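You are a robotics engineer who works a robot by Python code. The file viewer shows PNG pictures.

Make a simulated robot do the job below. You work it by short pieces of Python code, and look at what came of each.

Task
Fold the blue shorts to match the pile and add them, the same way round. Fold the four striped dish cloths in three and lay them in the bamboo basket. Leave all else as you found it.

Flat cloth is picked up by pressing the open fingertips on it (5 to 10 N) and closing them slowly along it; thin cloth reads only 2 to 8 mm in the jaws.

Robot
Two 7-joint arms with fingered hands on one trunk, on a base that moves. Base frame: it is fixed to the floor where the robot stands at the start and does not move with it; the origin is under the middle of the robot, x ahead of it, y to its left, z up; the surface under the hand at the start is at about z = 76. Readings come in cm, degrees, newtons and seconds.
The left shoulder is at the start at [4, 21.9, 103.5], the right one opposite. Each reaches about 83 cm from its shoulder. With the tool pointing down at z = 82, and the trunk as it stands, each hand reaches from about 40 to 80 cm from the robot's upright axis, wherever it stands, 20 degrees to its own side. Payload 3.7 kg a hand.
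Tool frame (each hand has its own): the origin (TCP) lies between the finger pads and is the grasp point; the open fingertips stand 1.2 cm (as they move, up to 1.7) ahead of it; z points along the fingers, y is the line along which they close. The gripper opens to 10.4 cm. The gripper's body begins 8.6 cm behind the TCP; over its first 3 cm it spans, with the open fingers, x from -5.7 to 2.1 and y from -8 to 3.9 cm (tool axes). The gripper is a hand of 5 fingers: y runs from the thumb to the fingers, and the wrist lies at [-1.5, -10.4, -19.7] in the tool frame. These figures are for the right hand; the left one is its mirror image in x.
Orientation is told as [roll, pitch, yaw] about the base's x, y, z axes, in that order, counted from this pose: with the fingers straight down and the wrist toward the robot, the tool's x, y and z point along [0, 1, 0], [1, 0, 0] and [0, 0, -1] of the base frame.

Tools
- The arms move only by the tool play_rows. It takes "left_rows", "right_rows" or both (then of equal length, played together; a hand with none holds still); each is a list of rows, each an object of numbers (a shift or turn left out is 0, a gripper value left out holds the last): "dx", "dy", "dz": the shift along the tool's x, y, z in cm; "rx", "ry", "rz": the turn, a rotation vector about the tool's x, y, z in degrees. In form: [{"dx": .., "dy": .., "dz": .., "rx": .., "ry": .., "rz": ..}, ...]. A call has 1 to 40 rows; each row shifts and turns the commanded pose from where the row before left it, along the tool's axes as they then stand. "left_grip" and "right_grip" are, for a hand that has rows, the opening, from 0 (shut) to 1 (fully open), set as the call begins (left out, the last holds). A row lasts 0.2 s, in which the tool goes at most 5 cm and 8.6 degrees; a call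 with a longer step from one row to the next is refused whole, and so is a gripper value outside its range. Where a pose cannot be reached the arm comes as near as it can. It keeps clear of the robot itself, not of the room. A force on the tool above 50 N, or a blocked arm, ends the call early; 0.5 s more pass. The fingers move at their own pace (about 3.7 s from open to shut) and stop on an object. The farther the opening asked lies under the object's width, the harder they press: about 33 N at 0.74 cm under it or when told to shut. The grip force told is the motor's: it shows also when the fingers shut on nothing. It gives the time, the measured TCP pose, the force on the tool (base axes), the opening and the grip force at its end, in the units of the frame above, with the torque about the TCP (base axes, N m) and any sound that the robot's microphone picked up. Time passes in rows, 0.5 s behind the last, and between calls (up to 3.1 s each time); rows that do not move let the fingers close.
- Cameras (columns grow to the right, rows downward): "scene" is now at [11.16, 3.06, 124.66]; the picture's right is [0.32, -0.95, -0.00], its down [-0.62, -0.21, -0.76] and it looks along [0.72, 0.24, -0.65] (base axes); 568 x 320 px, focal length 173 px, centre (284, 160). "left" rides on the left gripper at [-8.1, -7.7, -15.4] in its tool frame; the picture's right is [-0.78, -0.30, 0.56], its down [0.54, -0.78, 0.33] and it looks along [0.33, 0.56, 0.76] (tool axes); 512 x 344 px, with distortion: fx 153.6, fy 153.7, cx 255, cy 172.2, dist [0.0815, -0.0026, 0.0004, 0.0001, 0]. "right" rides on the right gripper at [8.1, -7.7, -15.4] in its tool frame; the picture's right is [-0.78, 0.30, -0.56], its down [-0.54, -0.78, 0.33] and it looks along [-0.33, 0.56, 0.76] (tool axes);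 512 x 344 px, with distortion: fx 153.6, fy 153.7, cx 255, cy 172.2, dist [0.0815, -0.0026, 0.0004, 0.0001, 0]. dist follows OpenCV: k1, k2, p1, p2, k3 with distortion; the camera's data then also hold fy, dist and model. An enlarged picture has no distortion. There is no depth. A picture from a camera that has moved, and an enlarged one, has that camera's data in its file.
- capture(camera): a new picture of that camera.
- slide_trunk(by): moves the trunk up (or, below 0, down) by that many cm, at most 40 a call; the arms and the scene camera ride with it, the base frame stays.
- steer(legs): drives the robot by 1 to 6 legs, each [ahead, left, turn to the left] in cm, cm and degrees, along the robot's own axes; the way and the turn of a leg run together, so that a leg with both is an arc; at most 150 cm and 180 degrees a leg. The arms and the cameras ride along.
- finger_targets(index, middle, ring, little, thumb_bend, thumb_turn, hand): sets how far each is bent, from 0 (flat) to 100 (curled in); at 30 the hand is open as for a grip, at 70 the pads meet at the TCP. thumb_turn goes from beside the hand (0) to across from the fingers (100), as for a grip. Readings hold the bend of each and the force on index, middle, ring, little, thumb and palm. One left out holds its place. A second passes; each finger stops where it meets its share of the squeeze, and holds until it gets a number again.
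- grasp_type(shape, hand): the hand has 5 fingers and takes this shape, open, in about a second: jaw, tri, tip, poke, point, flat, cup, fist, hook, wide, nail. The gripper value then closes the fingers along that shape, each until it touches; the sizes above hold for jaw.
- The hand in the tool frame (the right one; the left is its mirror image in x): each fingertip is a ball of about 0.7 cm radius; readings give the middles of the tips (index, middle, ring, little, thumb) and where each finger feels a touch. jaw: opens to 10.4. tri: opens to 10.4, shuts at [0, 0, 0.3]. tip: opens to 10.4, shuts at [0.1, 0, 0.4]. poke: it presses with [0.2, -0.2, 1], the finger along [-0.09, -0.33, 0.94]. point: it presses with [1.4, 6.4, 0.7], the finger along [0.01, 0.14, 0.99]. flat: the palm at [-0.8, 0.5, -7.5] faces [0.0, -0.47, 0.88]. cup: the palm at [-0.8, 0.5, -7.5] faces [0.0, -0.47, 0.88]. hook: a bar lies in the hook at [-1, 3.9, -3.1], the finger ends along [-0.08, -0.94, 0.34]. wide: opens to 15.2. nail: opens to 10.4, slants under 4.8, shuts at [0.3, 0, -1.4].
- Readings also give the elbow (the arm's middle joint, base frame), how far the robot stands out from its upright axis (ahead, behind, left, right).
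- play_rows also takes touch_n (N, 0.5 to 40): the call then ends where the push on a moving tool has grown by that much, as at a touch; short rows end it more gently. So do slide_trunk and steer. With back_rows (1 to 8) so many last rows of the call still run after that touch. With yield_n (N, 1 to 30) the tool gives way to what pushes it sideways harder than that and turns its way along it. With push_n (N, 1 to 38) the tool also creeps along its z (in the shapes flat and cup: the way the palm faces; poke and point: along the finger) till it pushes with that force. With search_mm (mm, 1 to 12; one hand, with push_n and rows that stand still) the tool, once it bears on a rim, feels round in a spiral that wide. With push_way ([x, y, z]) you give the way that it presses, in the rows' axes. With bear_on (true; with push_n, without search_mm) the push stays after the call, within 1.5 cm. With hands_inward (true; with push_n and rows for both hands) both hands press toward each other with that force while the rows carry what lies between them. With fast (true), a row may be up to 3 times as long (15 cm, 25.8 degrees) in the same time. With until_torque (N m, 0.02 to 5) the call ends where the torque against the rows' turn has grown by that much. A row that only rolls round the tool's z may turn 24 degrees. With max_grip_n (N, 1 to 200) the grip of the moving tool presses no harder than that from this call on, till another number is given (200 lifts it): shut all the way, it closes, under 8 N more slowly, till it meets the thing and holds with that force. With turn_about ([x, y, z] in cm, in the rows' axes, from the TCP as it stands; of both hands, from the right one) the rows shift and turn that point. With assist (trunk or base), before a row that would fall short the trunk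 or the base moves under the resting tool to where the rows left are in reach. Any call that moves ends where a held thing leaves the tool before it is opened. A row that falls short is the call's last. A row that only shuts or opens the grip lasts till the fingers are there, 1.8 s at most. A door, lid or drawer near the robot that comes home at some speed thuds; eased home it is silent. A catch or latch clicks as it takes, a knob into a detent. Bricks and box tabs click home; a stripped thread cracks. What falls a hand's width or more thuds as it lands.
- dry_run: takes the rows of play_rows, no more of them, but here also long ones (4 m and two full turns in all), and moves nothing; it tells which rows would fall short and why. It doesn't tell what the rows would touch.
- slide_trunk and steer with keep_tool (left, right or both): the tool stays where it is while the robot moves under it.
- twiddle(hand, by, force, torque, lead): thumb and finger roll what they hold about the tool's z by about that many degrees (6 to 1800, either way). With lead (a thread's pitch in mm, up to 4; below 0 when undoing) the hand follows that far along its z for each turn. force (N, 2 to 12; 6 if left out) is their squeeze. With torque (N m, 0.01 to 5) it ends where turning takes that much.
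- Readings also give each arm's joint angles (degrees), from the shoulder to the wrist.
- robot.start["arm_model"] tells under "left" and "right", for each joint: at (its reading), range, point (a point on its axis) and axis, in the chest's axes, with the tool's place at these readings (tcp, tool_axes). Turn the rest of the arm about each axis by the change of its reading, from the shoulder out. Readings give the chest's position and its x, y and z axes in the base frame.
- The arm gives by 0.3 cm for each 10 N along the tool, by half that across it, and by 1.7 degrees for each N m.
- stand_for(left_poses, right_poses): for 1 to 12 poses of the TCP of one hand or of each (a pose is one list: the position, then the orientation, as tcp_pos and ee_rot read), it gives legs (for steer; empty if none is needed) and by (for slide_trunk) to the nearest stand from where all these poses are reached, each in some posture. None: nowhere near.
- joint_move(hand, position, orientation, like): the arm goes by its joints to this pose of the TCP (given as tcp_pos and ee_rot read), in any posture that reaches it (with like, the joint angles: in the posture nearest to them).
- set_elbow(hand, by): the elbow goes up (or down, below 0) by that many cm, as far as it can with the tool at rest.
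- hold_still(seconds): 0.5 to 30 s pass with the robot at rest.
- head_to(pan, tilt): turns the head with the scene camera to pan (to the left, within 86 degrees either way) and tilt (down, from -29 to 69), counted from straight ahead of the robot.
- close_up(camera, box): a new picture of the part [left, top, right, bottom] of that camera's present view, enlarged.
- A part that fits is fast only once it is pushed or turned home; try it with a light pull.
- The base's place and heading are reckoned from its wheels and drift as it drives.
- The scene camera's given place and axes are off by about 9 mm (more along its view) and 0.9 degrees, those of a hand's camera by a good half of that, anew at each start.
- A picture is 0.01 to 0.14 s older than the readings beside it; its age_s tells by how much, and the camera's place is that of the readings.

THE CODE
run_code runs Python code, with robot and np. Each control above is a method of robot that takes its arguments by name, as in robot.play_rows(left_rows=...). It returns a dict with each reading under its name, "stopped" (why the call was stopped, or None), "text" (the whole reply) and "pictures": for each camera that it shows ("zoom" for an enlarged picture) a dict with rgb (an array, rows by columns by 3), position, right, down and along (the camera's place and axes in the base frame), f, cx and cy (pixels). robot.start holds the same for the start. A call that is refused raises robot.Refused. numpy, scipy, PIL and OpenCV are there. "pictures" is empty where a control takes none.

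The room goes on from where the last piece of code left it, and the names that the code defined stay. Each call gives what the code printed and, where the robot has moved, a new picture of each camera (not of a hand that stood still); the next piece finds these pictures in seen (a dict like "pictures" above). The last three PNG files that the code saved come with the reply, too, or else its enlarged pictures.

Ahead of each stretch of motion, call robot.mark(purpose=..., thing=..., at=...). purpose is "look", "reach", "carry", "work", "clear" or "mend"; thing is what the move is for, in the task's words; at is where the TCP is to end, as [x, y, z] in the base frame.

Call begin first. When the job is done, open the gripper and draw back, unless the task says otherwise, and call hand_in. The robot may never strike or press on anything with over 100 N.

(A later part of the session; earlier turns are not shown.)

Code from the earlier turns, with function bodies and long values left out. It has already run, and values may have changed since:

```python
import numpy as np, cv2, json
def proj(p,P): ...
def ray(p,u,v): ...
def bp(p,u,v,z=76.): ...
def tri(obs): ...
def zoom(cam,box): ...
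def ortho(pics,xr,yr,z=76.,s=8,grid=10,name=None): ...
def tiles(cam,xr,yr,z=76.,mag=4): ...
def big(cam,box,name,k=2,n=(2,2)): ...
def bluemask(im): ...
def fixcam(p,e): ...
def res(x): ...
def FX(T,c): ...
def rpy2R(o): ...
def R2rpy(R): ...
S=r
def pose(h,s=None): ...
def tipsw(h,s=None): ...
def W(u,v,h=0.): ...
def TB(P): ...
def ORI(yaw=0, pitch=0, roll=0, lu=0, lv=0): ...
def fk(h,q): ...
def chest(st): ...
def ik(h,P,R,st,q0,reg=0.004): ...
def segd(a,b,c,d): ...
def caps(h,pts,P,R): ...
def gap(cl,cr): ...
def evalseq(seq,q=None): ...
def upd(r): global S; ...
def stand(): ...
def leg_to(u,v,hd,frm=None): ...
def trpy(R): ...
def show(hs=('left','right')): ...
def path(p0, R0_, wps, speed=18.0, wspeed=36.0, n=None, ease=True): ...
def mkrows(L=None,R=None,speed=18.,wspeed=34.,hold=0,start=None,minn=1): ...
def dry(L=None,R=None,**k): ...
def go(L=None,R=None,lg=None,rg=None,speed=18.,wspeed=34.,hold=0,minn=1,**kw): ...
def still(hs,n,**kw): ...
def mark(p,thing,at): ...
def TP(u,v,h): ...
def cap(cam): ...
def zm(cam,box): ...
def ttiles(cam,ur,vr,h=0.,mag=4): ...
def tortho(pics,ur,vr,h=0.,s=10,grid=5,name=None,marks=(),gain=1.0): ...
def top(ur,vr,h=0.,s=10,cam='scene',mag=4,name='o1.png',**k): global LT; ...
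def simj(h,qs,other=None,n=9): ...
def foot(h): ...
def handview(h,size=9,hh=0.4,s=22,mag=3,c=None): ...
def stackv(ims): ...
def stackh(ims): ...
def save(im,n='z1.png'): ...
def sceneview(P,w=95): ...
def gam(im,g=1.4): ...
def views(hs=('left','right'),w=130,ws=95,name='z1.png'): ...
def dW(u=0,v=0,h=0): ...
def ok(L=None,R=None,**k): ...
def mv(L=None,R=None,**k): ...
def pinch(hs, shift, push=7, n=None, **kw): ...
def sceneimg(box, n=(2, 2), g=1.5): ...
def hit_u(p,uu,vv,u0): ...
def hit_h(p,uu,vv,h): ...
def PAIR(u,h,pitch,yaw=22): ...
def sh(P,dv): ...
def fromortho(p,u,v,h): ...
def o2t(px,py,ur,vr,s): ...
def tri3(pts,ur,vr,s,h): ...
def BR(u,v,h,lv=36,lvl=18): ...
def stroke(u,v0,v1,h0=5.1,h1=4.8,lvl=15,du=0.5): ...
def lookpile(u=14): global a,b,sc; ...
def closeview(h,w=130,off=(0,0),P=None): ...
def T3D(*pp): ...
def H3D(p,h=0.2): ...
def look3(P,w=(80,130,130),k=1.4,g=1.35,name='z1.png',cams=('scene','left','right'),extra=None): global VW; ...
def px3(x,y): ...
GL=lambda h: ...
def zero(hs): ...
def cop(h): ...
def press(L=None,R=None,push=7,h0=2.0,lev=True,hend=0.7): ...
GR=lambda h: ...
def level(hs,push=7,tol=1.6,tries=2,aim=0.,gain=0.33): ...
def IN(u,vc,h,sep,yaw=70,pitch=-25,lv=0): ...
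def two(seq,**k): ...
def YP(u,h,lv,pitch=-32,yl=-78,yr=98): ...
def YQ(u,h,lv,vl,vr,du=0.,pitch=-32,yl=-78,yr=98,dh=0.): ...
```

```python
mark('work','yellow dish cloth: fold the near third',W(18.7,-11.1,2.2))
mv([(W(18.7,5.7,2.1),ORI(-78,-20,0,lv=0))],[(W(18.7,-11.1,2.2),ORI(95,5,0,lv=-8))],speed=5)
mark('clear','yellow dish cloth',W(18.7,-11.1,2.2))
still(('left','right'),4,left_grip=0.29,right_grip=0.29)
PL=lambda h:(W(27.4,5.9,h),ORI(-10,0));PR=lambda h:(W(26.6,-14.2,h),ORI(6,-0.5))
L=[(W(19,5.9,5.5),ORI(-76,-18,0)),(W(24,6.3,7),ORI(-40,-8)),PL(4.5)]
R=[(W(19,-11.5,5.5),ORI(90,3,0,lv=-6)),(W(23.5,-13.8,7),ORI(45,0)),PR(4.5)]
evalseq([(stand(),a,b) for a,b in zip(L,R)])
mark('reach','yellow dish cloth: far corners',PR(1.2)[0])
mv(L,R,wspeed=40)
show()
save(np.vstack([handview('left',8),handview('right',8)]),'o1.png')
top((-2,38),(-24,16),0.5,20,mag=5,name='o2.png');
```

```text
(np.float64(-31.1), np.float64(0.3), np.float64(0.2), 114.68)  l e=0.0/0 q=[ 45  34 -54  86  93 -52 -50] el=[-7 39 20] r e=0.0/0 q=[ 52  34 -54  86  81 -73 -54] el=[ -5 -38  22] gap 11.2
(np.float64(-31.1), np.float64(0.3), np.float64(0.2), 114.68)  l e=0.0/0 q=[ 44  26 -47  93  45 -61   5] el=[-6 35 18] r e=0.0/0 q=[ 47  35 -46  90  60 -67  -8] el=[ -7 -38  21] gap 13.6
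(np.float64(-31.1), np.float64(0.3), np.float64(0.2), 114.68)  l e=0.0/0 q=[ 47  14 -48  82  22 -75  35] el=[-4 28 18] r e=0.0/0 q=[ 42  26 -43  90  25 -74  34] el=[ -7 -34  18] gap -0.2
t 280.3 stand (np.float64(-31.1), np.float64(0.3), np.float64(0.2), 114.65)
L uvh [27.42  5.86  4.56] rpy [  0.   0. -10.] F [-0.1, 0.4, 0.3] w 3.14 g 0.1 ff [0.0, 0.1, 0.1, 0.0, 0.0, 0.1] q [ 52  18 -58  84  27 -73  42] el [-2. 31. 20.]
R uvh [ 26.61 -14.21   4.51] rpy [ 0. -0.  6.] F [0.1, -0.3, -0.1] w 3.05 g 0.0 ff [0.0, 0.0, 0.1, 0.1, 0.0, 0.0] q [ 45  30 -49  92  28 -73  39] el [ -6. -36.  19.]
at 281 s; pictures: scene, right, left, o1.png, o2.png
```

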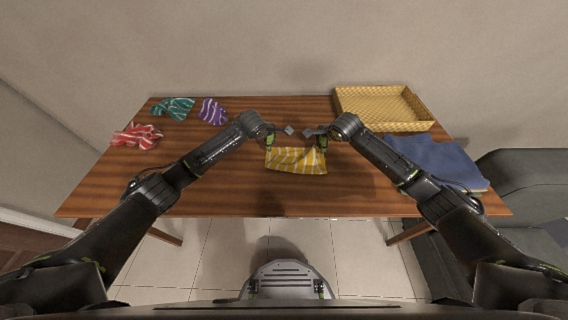

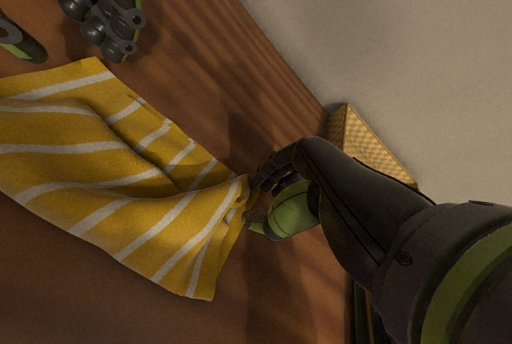

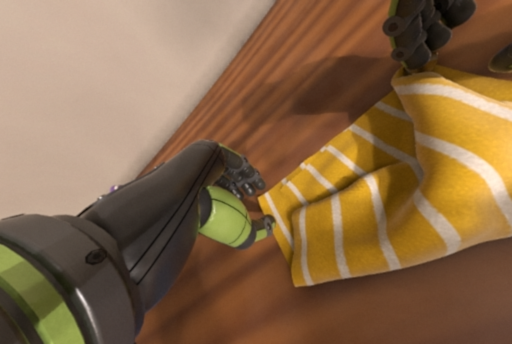

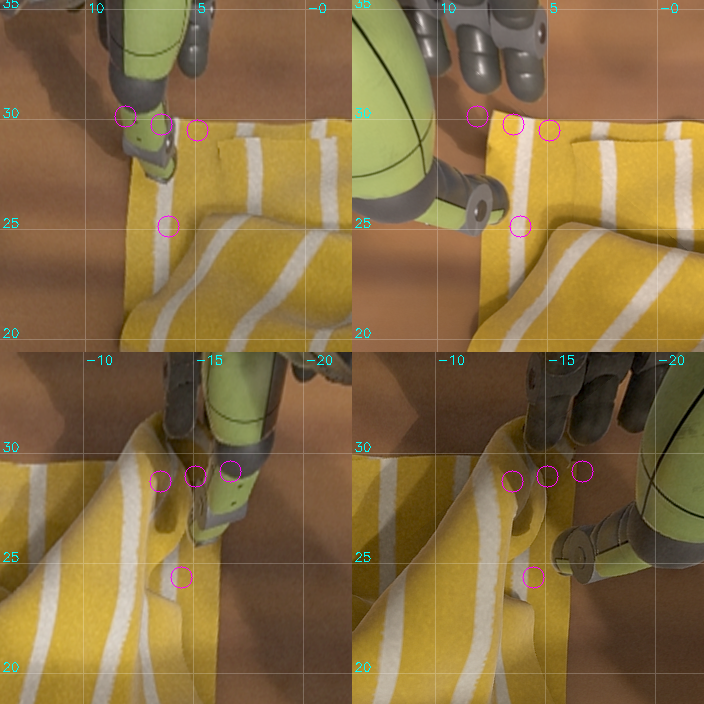

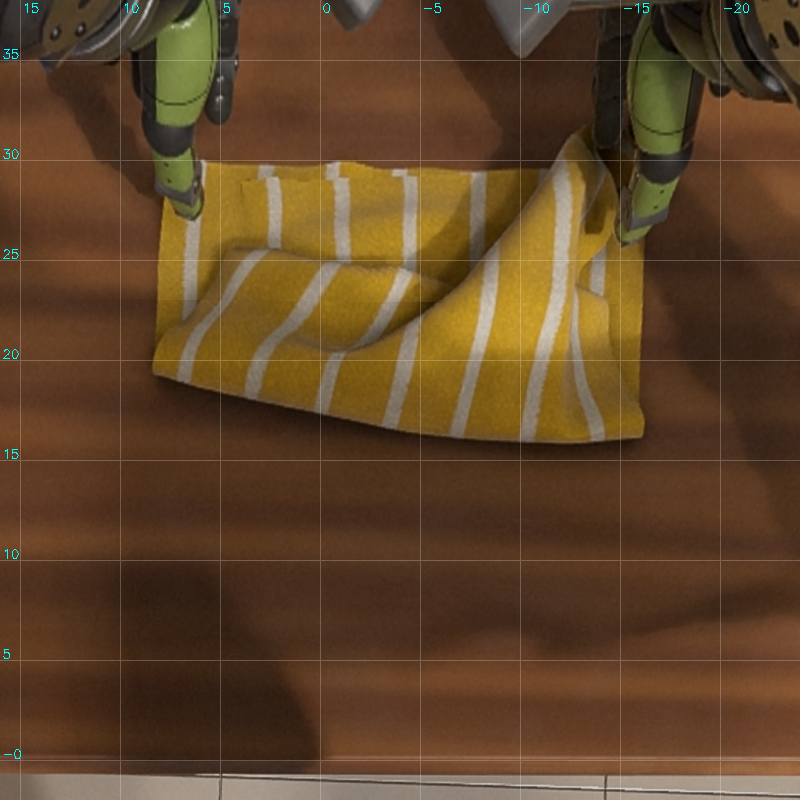

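```python
print(S['text'][:2500])
P=tipsw('right')[0]
look3(P,w=(50,50,70))
top((10,38),(-22,14),0.5,26,mag=6,name='o2.png');
```

```text
t: 280.3
left_tcp_pos: [66.27, 12.05, 80.96]
left_ee_rot: [0.2, 0.1, -2.8]
left_wrist_force: [-0.1, 0.4, 0.3]
left_wrist_torque: [-0.05, 0.01, -0.01]
left_grip_width: 3.14
left_grasp_force: 0.1
left_shape: jaw
left_bend: [59.0, 58.0, 59.0, 59.0, 58.0, 100.0]
left_finger forces: [0.0, 0.1, 0.1, 0.0, 0.0, 0.1]
left_fingertips: [[-0.6, 2.23, 0.42], [1.09, 2.2, 0.35], [2.75, 2.29, 0.01], [4.34, 2.4, -1.37], [-0.05, -2.31, 0.33]]
left_joint angles: [52.0, 18.2, -58.3, 83.7, 27.1, -72.7, 42.5]
left_elbow: [33.7, 33.0, 96.71]
right_tcp_pos: [67.98, -7.96, 80.91]
right_ee_rot: [0.1, -0.5, 13.2]
right_wrist_force: [0.1, -0.3, -0.1]
right_wrist_torque: [0.06, -0.01, 0.03]
right_grip_width: 3.05
right_grasp_force: 0.0
right_shape: jaw
right_bend: [59.0, 58.0, 58.0, 58.0, 59.0, 100.0]
right_finger forces: [0.0, 0.0, 0.1, 0.1, 0.0, 0.0]
right_fingertips: [[0.5, 2.2, 0.4], [-1.1, 2.27, 0.44], [-2.69, 2.3, 0.05], [-4.28, 2.5, -1.16], [-0.01, -2.25, 0.33]]
right_joint angles: [44.9, 29.8, -49.4, 92.3, 28.3, -72.8, 39.4]
right_elbow: [38.6, -33.51, 95.62]
left joints allow a turn about the tool's z of: [90.0, -100.0]
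right joints allow a turn about the tool's z of: [120.0, -110.0]
trunk travel left (down, up): [-38.4, 8.7]
robot x, y, heading: [8.89, -0.83, 7.4]
stands out: [64.0, 35.0, 38.0, 44.0]
chest position: [9.4, -0.73, 114.65]
chest axes: [[0.9913, 0.1317, -0.0026], [-0.1317, 0.9913, 0.0005], [0.0026, -0.0001, 1.0]]
head pan, tilt: [0.0, 51.9]
at 281 s; pictures: z1.png, o2.png
```

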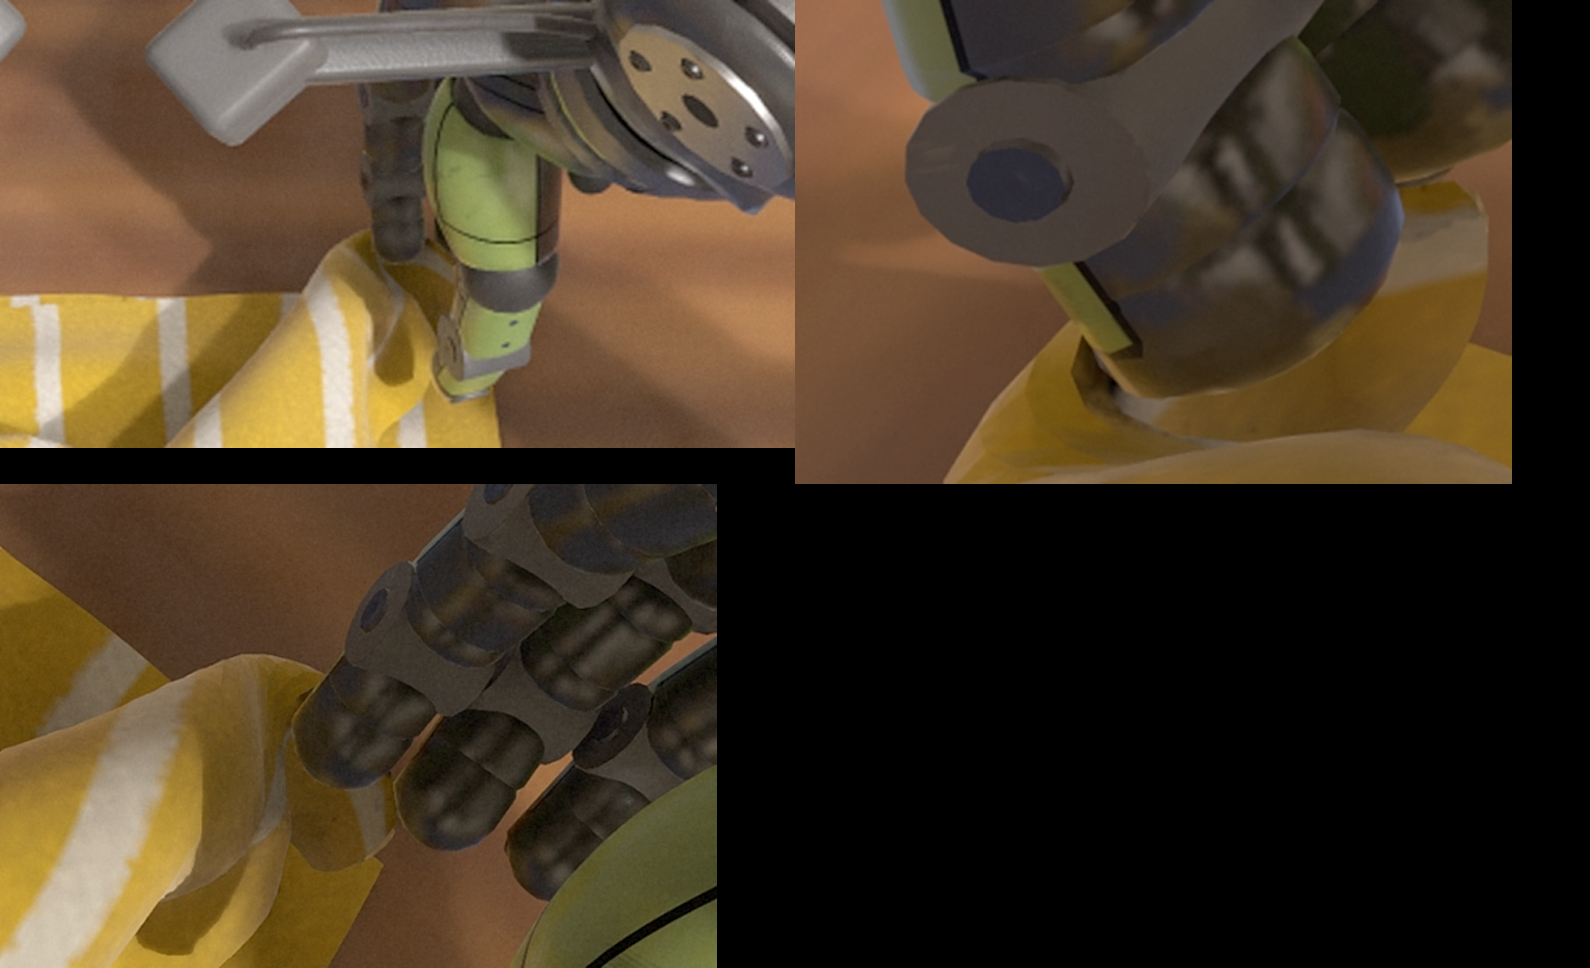

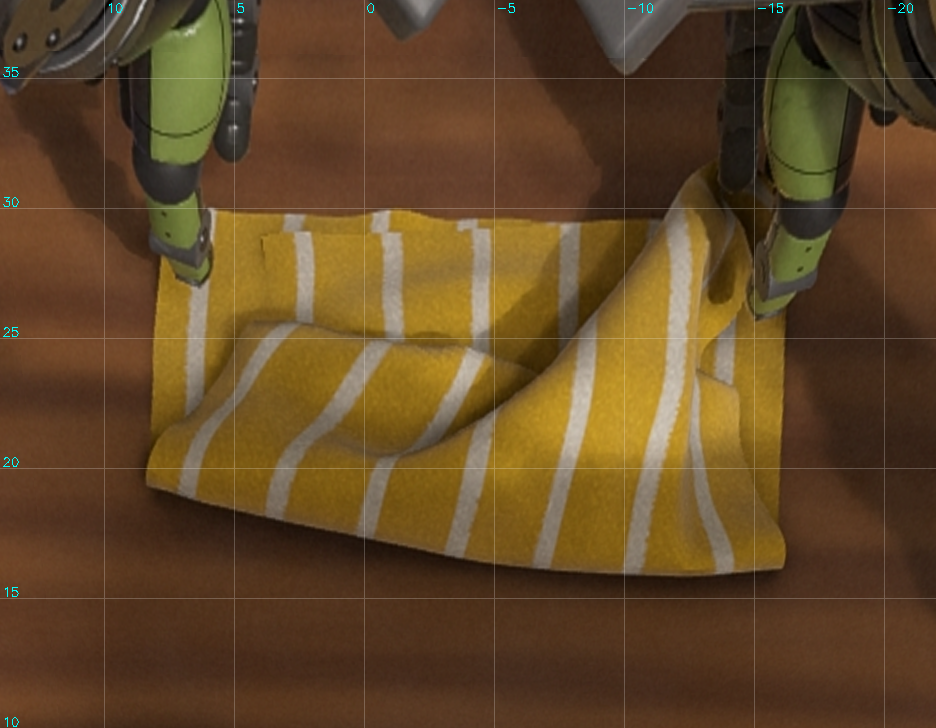

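```python
PL=lambda h:(W(27.0,1.1,h),ORI(-85,0))
L=[(W(27.2,3.5,5.2),ORI(-50,0)),PL(3.2)]
evalseq([(stand(),a,pose('right')) for a in L])
mark('mend','yellow dish cloth: take the dragged flap again',PL(1.3)[0])
mv(L=L,lg=0.25,wspeed=40)
show()
save(np.vstack([handview('left',8,hh=0.5)]),'o1.png')
```

```text
(np.float64(-31.1), np.float64(0.3), np.float64(0.2), 114.65)  l e=0.0/0 q=[ 55  17 -54  72  57 -63 -11] el=[-2 30 22] r e=0.0/0 q=[ 46  29 -50  90  29 -72  39] el=[ -6 -36  19] gap 4.9
(np.float64(-31.1), np.float64(0.3), np.float64(0.2), 114.65)  l e=0.0/0 q=[ 60   5 -49  44  75 -72 -63] el=[ 1 24 24] r e=0.0/0 q=[ 46  29 -50  90  29 -72  39] el=[ -6 -36  19] gap 8.5
t 283.3 stand (np.float64(-31.1), np.float64(0.3), np.float64(0.2), 114.69)
L uvh [27.01  1.15  3.25] rpy [  0.  -0. -85.] F [0.2, 0.8, 0.4] w 2.41 g 0.0 ff [0.0, 0.1, 0.0, 0.0, 0.0, 0.0] q [ 62   9 -58  48  83 -69 -60] el [ 1. 26. 24.]
R uvh [ 26.6  -14.26   4.5 ] rpy [-0. -0.  6.] F [-0.1, -0.1, -0.3] w 3.05 g 0.0 ff [0.0, 0.0, 0.1, 0.1, 0.0, 0.0] q [ 45  30 -49  92  28 -73  39] el [ -6. -36.  19.]
at 283 s; pictures: scene, left, o1.png
```

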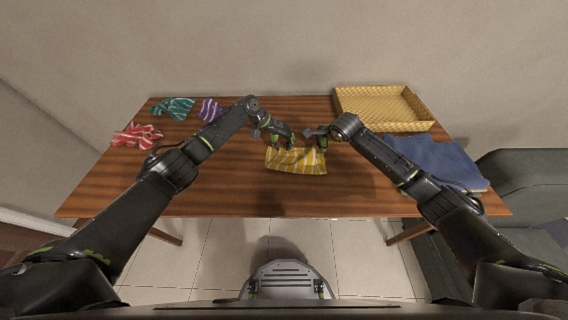

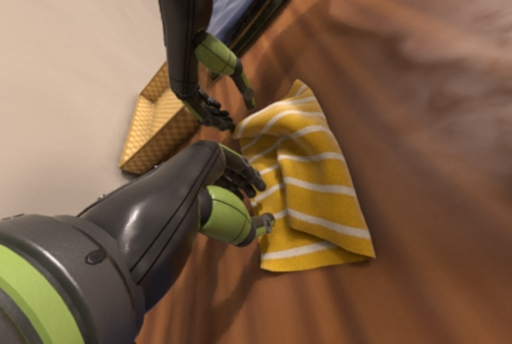

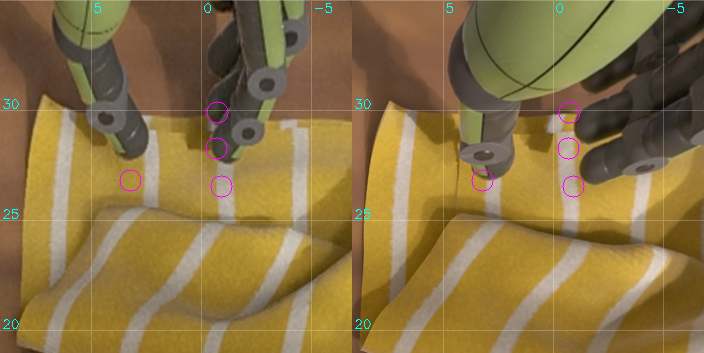

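```python
press(L=PL,push=5,h0=2.2)
pinch(('left',),0,push=5,max_grip_n=12)
show(('left',))
go(L=[(W(26.3,1.5,4.2),ORI(-85,-3))],speed=6,hold=1)
show()
look3(pose('left')[0]+[0,0,-1.5],w=(60,90,80))
```

```text
cop {'left': [-0.4, -0.3]} h [1.1] F [4.5] pitch [-0.1]
t 289.3 stand (np.float64(-31.1), np.float64(0.3), np.float64(0.2), 114.67)
L uvh [27.08  1.15  1.08] rpy [  0.  -0. -85.] F [0.4, 0.7, 4.5] w 0.0 g 12.4 ff [0.0, 0.0, 0.0, 0.0, 0.0, 0.1] q [ 61   7 -57  44  83 -68 -64] el [ 1. 25. 24.]
t 290.4 stand (np.float64(-31.1), np.float64(0.3), np.float64(0.2), 114.67)
L uvh [26.27  1.47  3.99] rpy [ -0.  -3. -85.] F [-0.1, 0.2, 0.4] w 0.0 g 11.8 ff [0.0, 0.1, 0.0, 0.0, 0.1, 0.0] q [ 60  11 -56  53  84 -69 -59] el [ 1. 27. 24.]
R uvh [ 26.6  -14.28   4.48] rpy [ 0. -0.  6.] F [0.1, -0.1, -0.2] w 3.05 g 0.0 ff [0.0, 0.1, 0.0, 0.0, 0.0, 0.0] q [ 45  30 -49  92  28 -73  39] el [ -6. -36.  19.]
at 291 s; pictures: scene, left, z1.png
```

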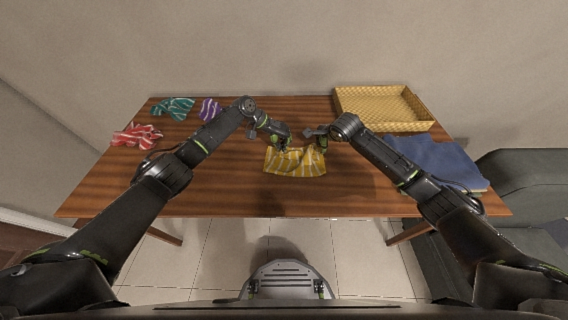

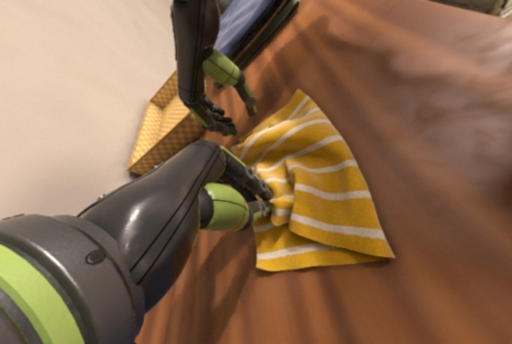

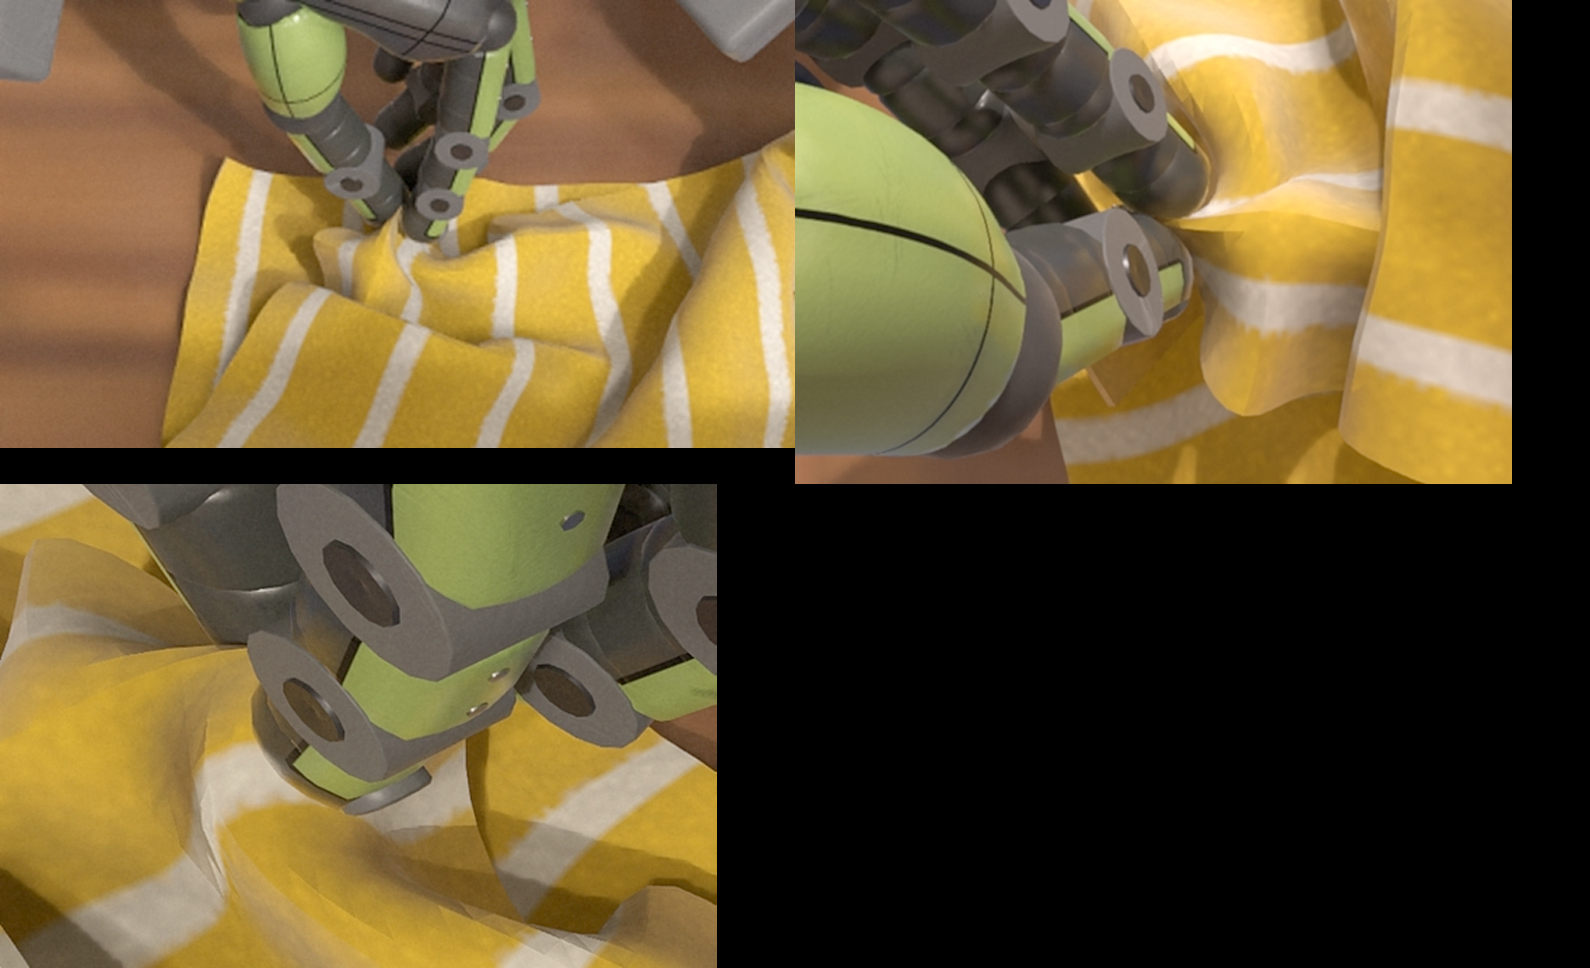

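```python
def HK(u,v,h,R,off=(0.5,2.7,1.0)): return (W(u,v,h)-R@np.array(off),R)
L=[(W(21,3,11),ORI(-82,-15,0,lv=-5)),(W(12.5,4,12.5),ORI(-80,-22,0,lv=-12)),(W(5.5,4.2,11.5),ORI(-78,-25,0,lv=-15))]
R=[HK(22,-12,10,ORI(40,-5)),HK(13,-10.6,11.5,ORI(72,-12,0,lv=-8)),HK(6,-10.2,10.5,ORI(92,-15,0,lv=-15))]
evalseq([(stand(),a,b) for a,b in zip(L,R)])
mark('mend','yellow dish cloth: draw the flap back',R[-1][0])
mv(L,R,speed=10,wspeed=32,hold=1)
show()
top((-2,38),(-24,16),0.5,20,mag=5,name='o2.png')
look3(W(10,-4,5),w=(110,220,220))
```

```text
(np.float64(-31.1), np.float64(0.3), np.float64(0.2), 114.67)  l e=0.0/0 q=[ 51  27 -48  85  86 -63 -49] el=[-4 35 21] r e=0.0/0 q=[ 44  43 -45 106  57 -65   6] el=[ -9 -42  22] gap 11.9
(np.float64(-31.1), np.float64(0.3), np.float64(0.2), 114.67)  l e=0.0/0 q=[ 35  40 -43 112  82 -52 -43] el=[-12  41  18] r e=0.0/0 q=[ 33  52 -37 115  83 -57 -36] el=[-15 -46  22] gap 12.2
(np.float64(-31.1), np.float64(0.3), np.float64(0.2), 114.67)  l e=0.0/0 q=[ 21  47 -40 127  73 -42 -40] el=[-18  44  18] r e=0.0/0 q=[ 26  56 -34 120  95 -59 -61] el=[-17 -47  22] gap 11.8
t 294.4 stand (np.float64(-31.1), np.float64(0.3), np.float64(0.2), 114.64)
L uvh [ 5.42  4.26 11.56] rpy [ 16. -27. -86.] F [0.1, -0.1, -0.2] w 0.0 g 11.9 ff [0.1, 0.0, 0.0, 0.0, 0.1, 0.1] q [ 22  48 -42 128  74 -40 -39] el [-17.  45.  18.]
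R uvh [  6.44 -13.    10.93] rpy [-16. -14.  96.] F [0.7, 1.0, -0.5] w 3.05 g 0.1 ff [0.0, 0.0, 0.0, 0.0, 0.0, 0.0] q [ 30  61 -41 122  97 -53 -60] el [-17. -49.  25.]
at 294 s; pictures: scene, right, left, o2.png, z1.png
```

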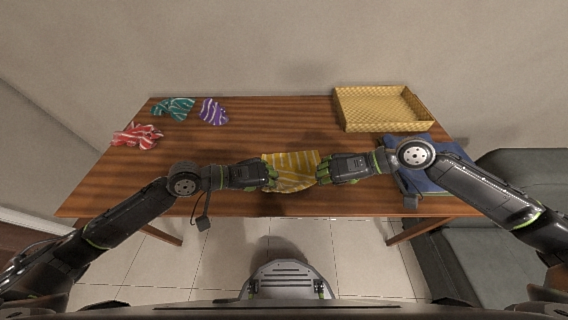

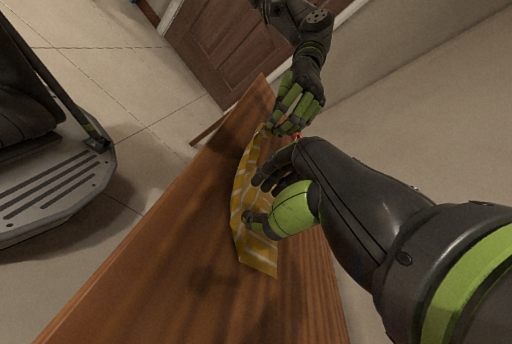

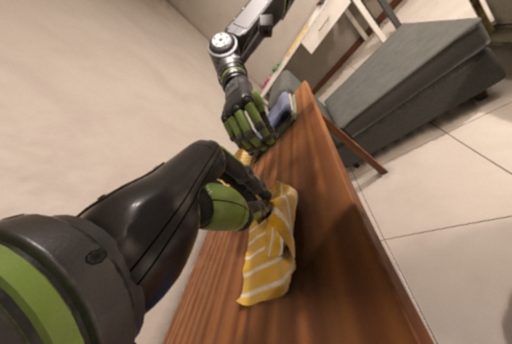

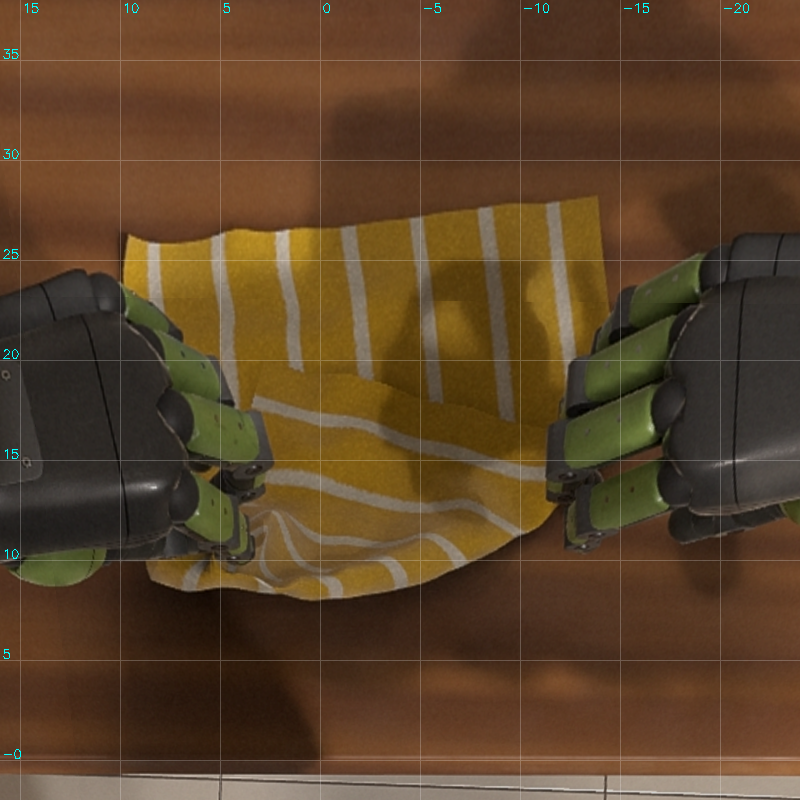

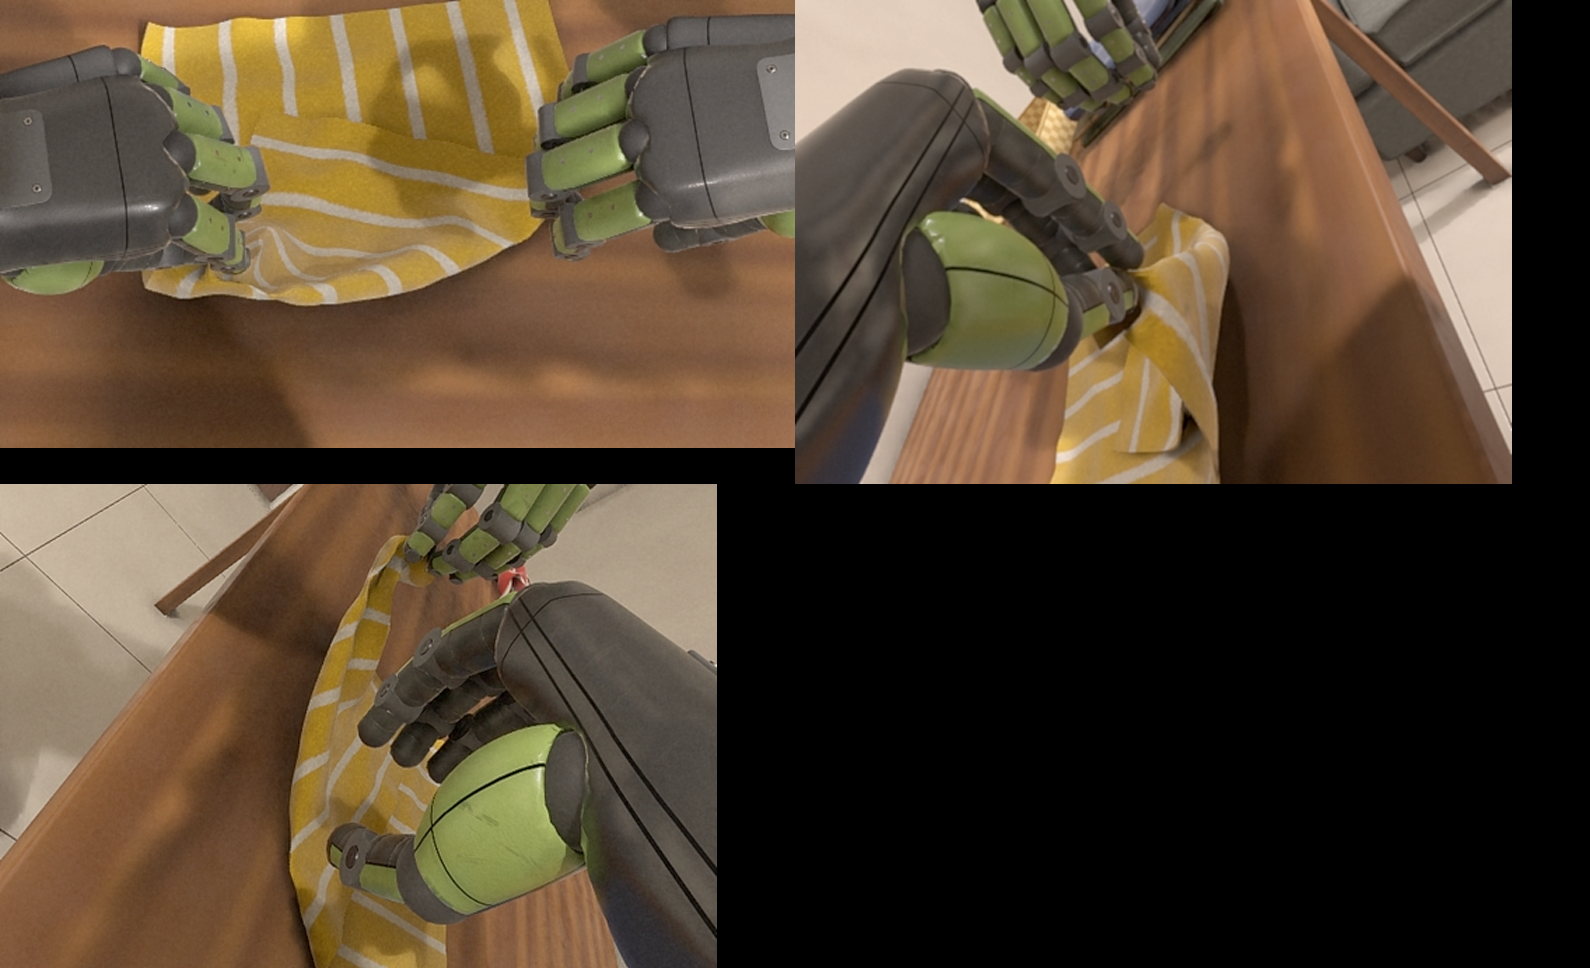

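```python
PR=lambda h:(W(17.3,1.0,h),ORI(78,-0.5))
R=[(W(13,-7,9),ORI(86,-8,0,lv=-5)),PR(3.6)]
evalseq([(stand(),pose('left'),b) for b in R+[PR(1.2)]])
mark('mend','yellow dish cloth: take the flap\'s right corner again',PR(1.2)[0])
mv(R=R,rg=0.25,speed=14)
show()
save(np.vstack([handview('right',8,hh=0.5)]),'o1.png')
look3(W(18,1.5,0.6),w=(60,120,100))
```

```text
(np.float64(-31.1), np.float64(0.3), np.float64(0.2), 114.64)  l e=0.0/0 q=[ 23  48 -42 127  75 -40 -40] el=[-17  45  19] r e=0.0/0 q=[ 46  40 -52 104  84 -64 -42] el=[ -8 -41  22] gap 8.3
(np.float64(-31.1), np.float64(0.3), np.float64(0.2), 114.64)  l e=0.0/0 q=[ 23  48 -42 127  75 -40 -40] el=[-17  45  19] r e=0.0/0 q=[ 51  21 -60  85  71 -65 -29] el=[ -3 -31  20] gap 5.1
(np.float64(-31.1), np.float64(0.3), np.float64(0.2), 114.64)  l e=0.0/0 q=[ 23  48 -42 127  75 -40 -40] el=[-17  45  19] r e=0.0/0 q=[ 50  21 -61  82  70 -62 -32] el=[ -3 -31  19] gap 4.2
t 297.0 stand (np.float64(-31.1), np.float64(0.3), np.float64(0.2), 114.74)
L uvh [ 5.42  4.39 11.53] rpy [ 16. -27. -86.] F [0.0, 0.1, 0.1] w 0.0 g 11.5 ff [0.0, 0.1, 0.1, 0.0, 0.1, 0.1] q [ 22  48 -42 128  74 -40 -39] el [-17.  45.  18.]
R uvh [17.28  1.06  3.58] rpy [ 0. -1. 78.] F [0.1, -0.1, -0.1] w 2.35 g 0.1 ff [0.0, 0.0, 0.0, 0.0, 0.0, 0.0] q [ 51  22 -60  86  71 -64 -29] el [ -3. -32.  20.]
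at 297 s; pictures: scene, right, o1.png, z1.png
```

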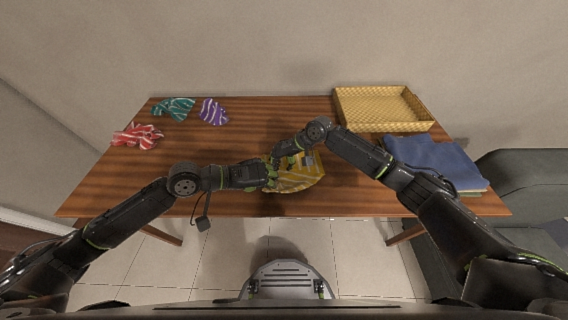

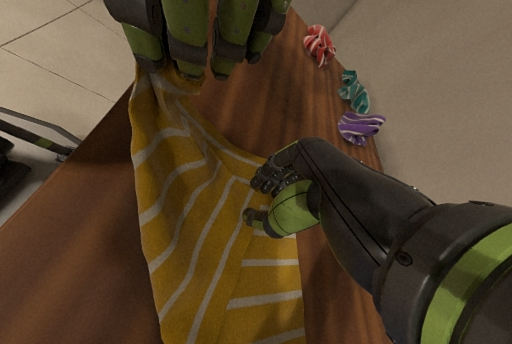

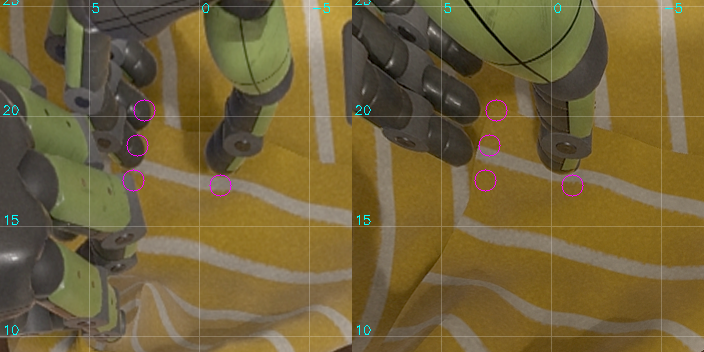

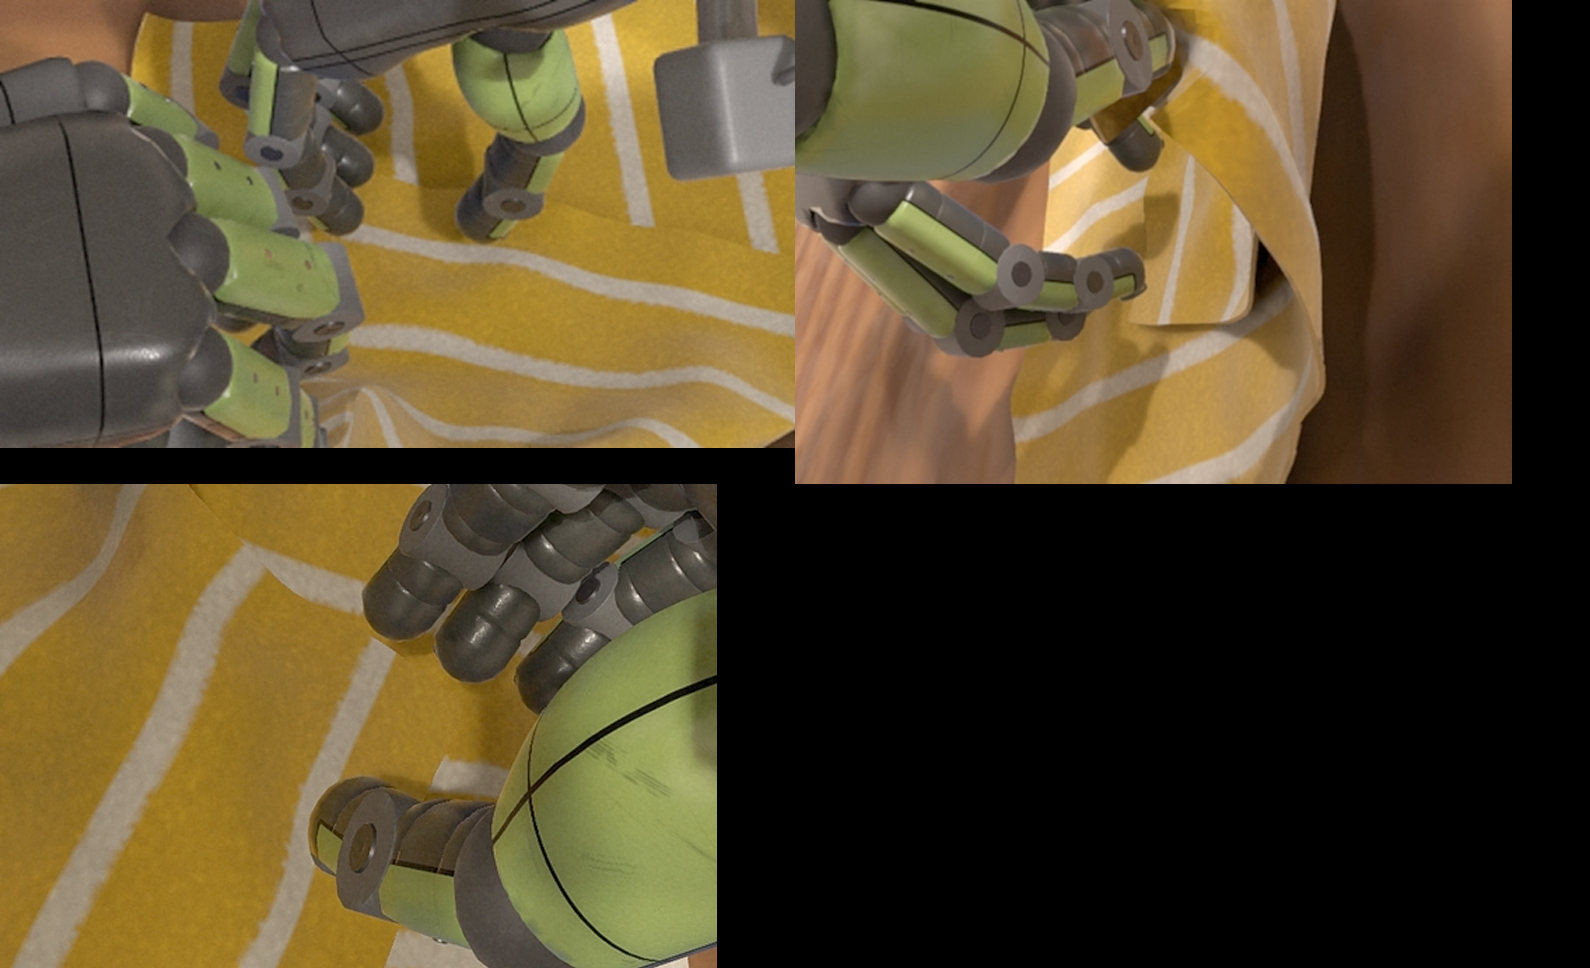

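```python
PR=lambda h:(W(17.3,0.7,h),ORI(78,-0.5))
press(R=PR,push=5,h0=2.2)
pinch(('right',),0,push=5,max_grip_n=12)
go(R=[(W(17.0,-0.5,4.2),ORI(74,-3))],speed=6,hold=1)
show()
look3(pose('right')[0]+[0,0,-1.5],w=(70,120,100))
```

```text
cop {'right': [-0.4, 0.6]} h [1.22] F [4.1] pitch [-0.8]
t 303.7 stand (np.float64(-31.1), np.float64(0.3), np.float64(0.2), 114.74)
L uvh [ 5.43  4.4  11.52] rpy [ 16. -27. -86.] F [-0.1, 0.2, 0.0] w 0.0 g 12.6 ff [0.0, 0.0, 0.0, 0.0, 0.0, 0.0] q [ 22  48 -42 128  74 -40 -39] el [-17.  45.  19.]
R uvh [16.94 -0.59  3.9 ] rpy [ 0. -2. 74.] F [0.1, 0.1, -0.5] w 0.34 g 12.0 ff [0.0, 0.0, 0.1, 0.0, 0.0, 0.1] q [ 49  26 -58  91  69 -63 -25] el [ -4. -34.  20.]
at 304 s; pictures: scene, right, z1.png
```

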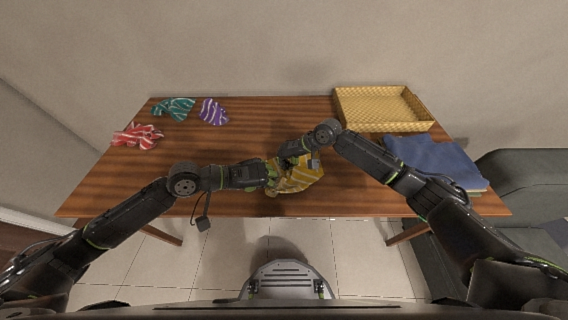

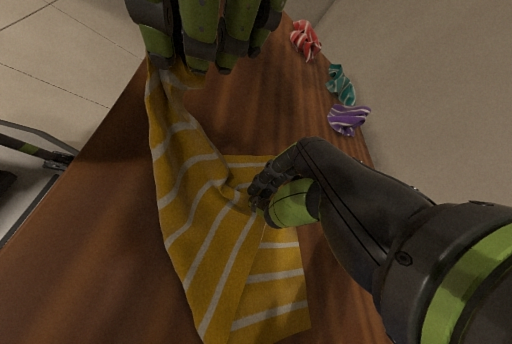

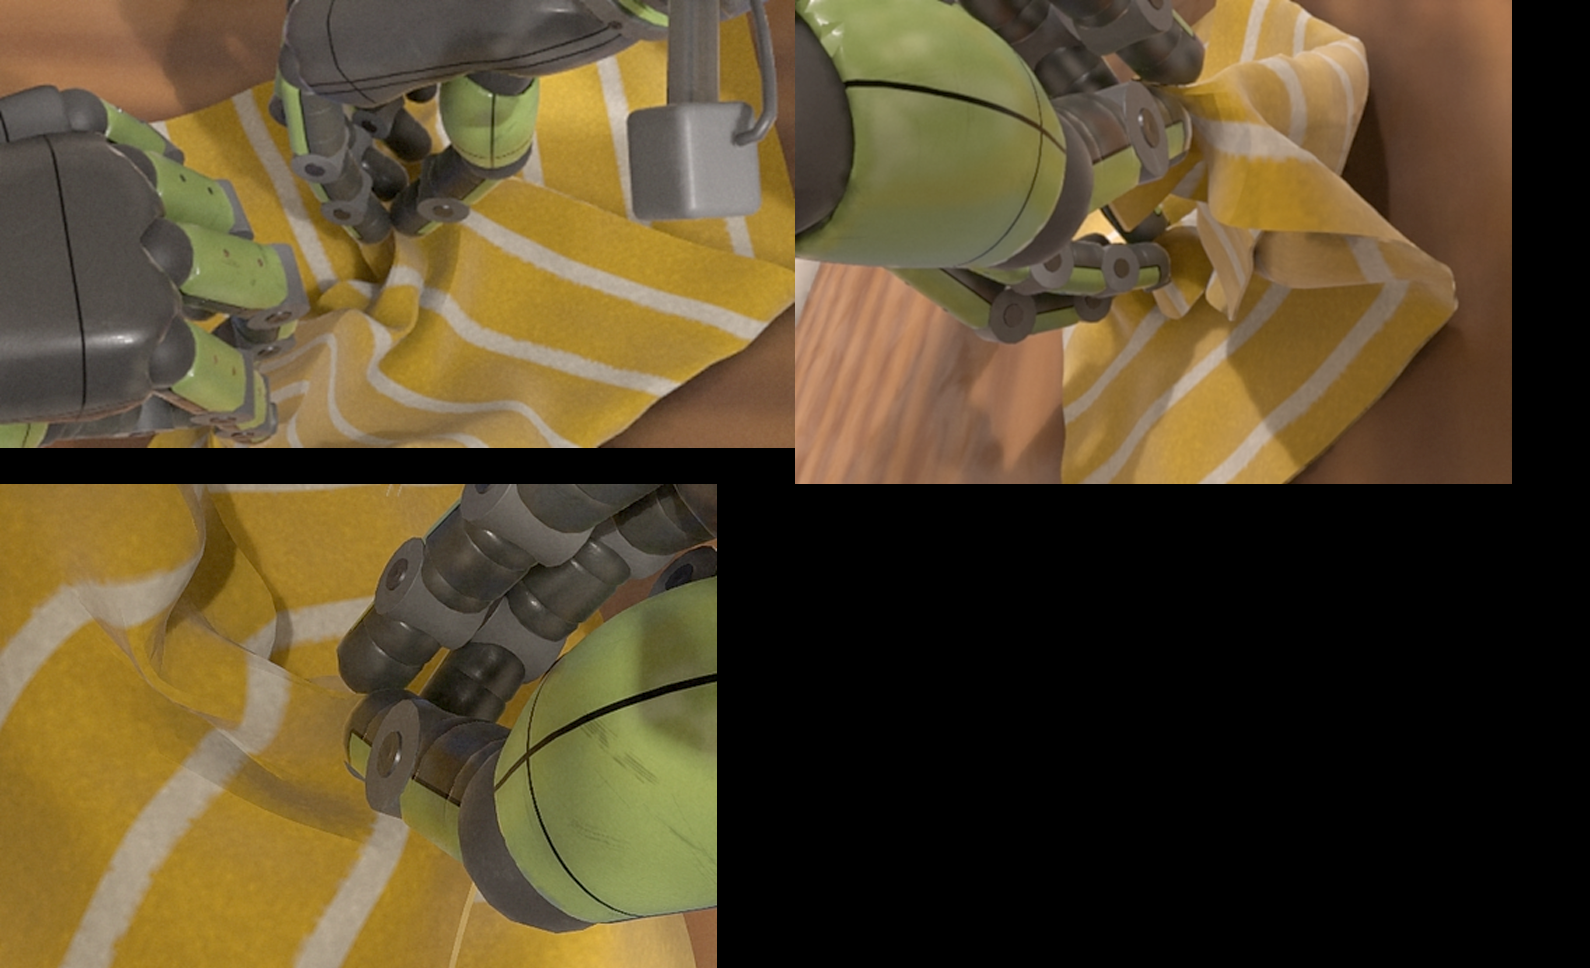

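```python
top((-2,38),(-24,16),0.5,20,mag=5,name='o2.png')
P=pose('right')[0]+[0,0,-1.5]
look3(P,w=(40,60,60),extra=[closeview('right',200,P=P)])
```

```text
at 304 s; pictures: o2.png, z1.png
```

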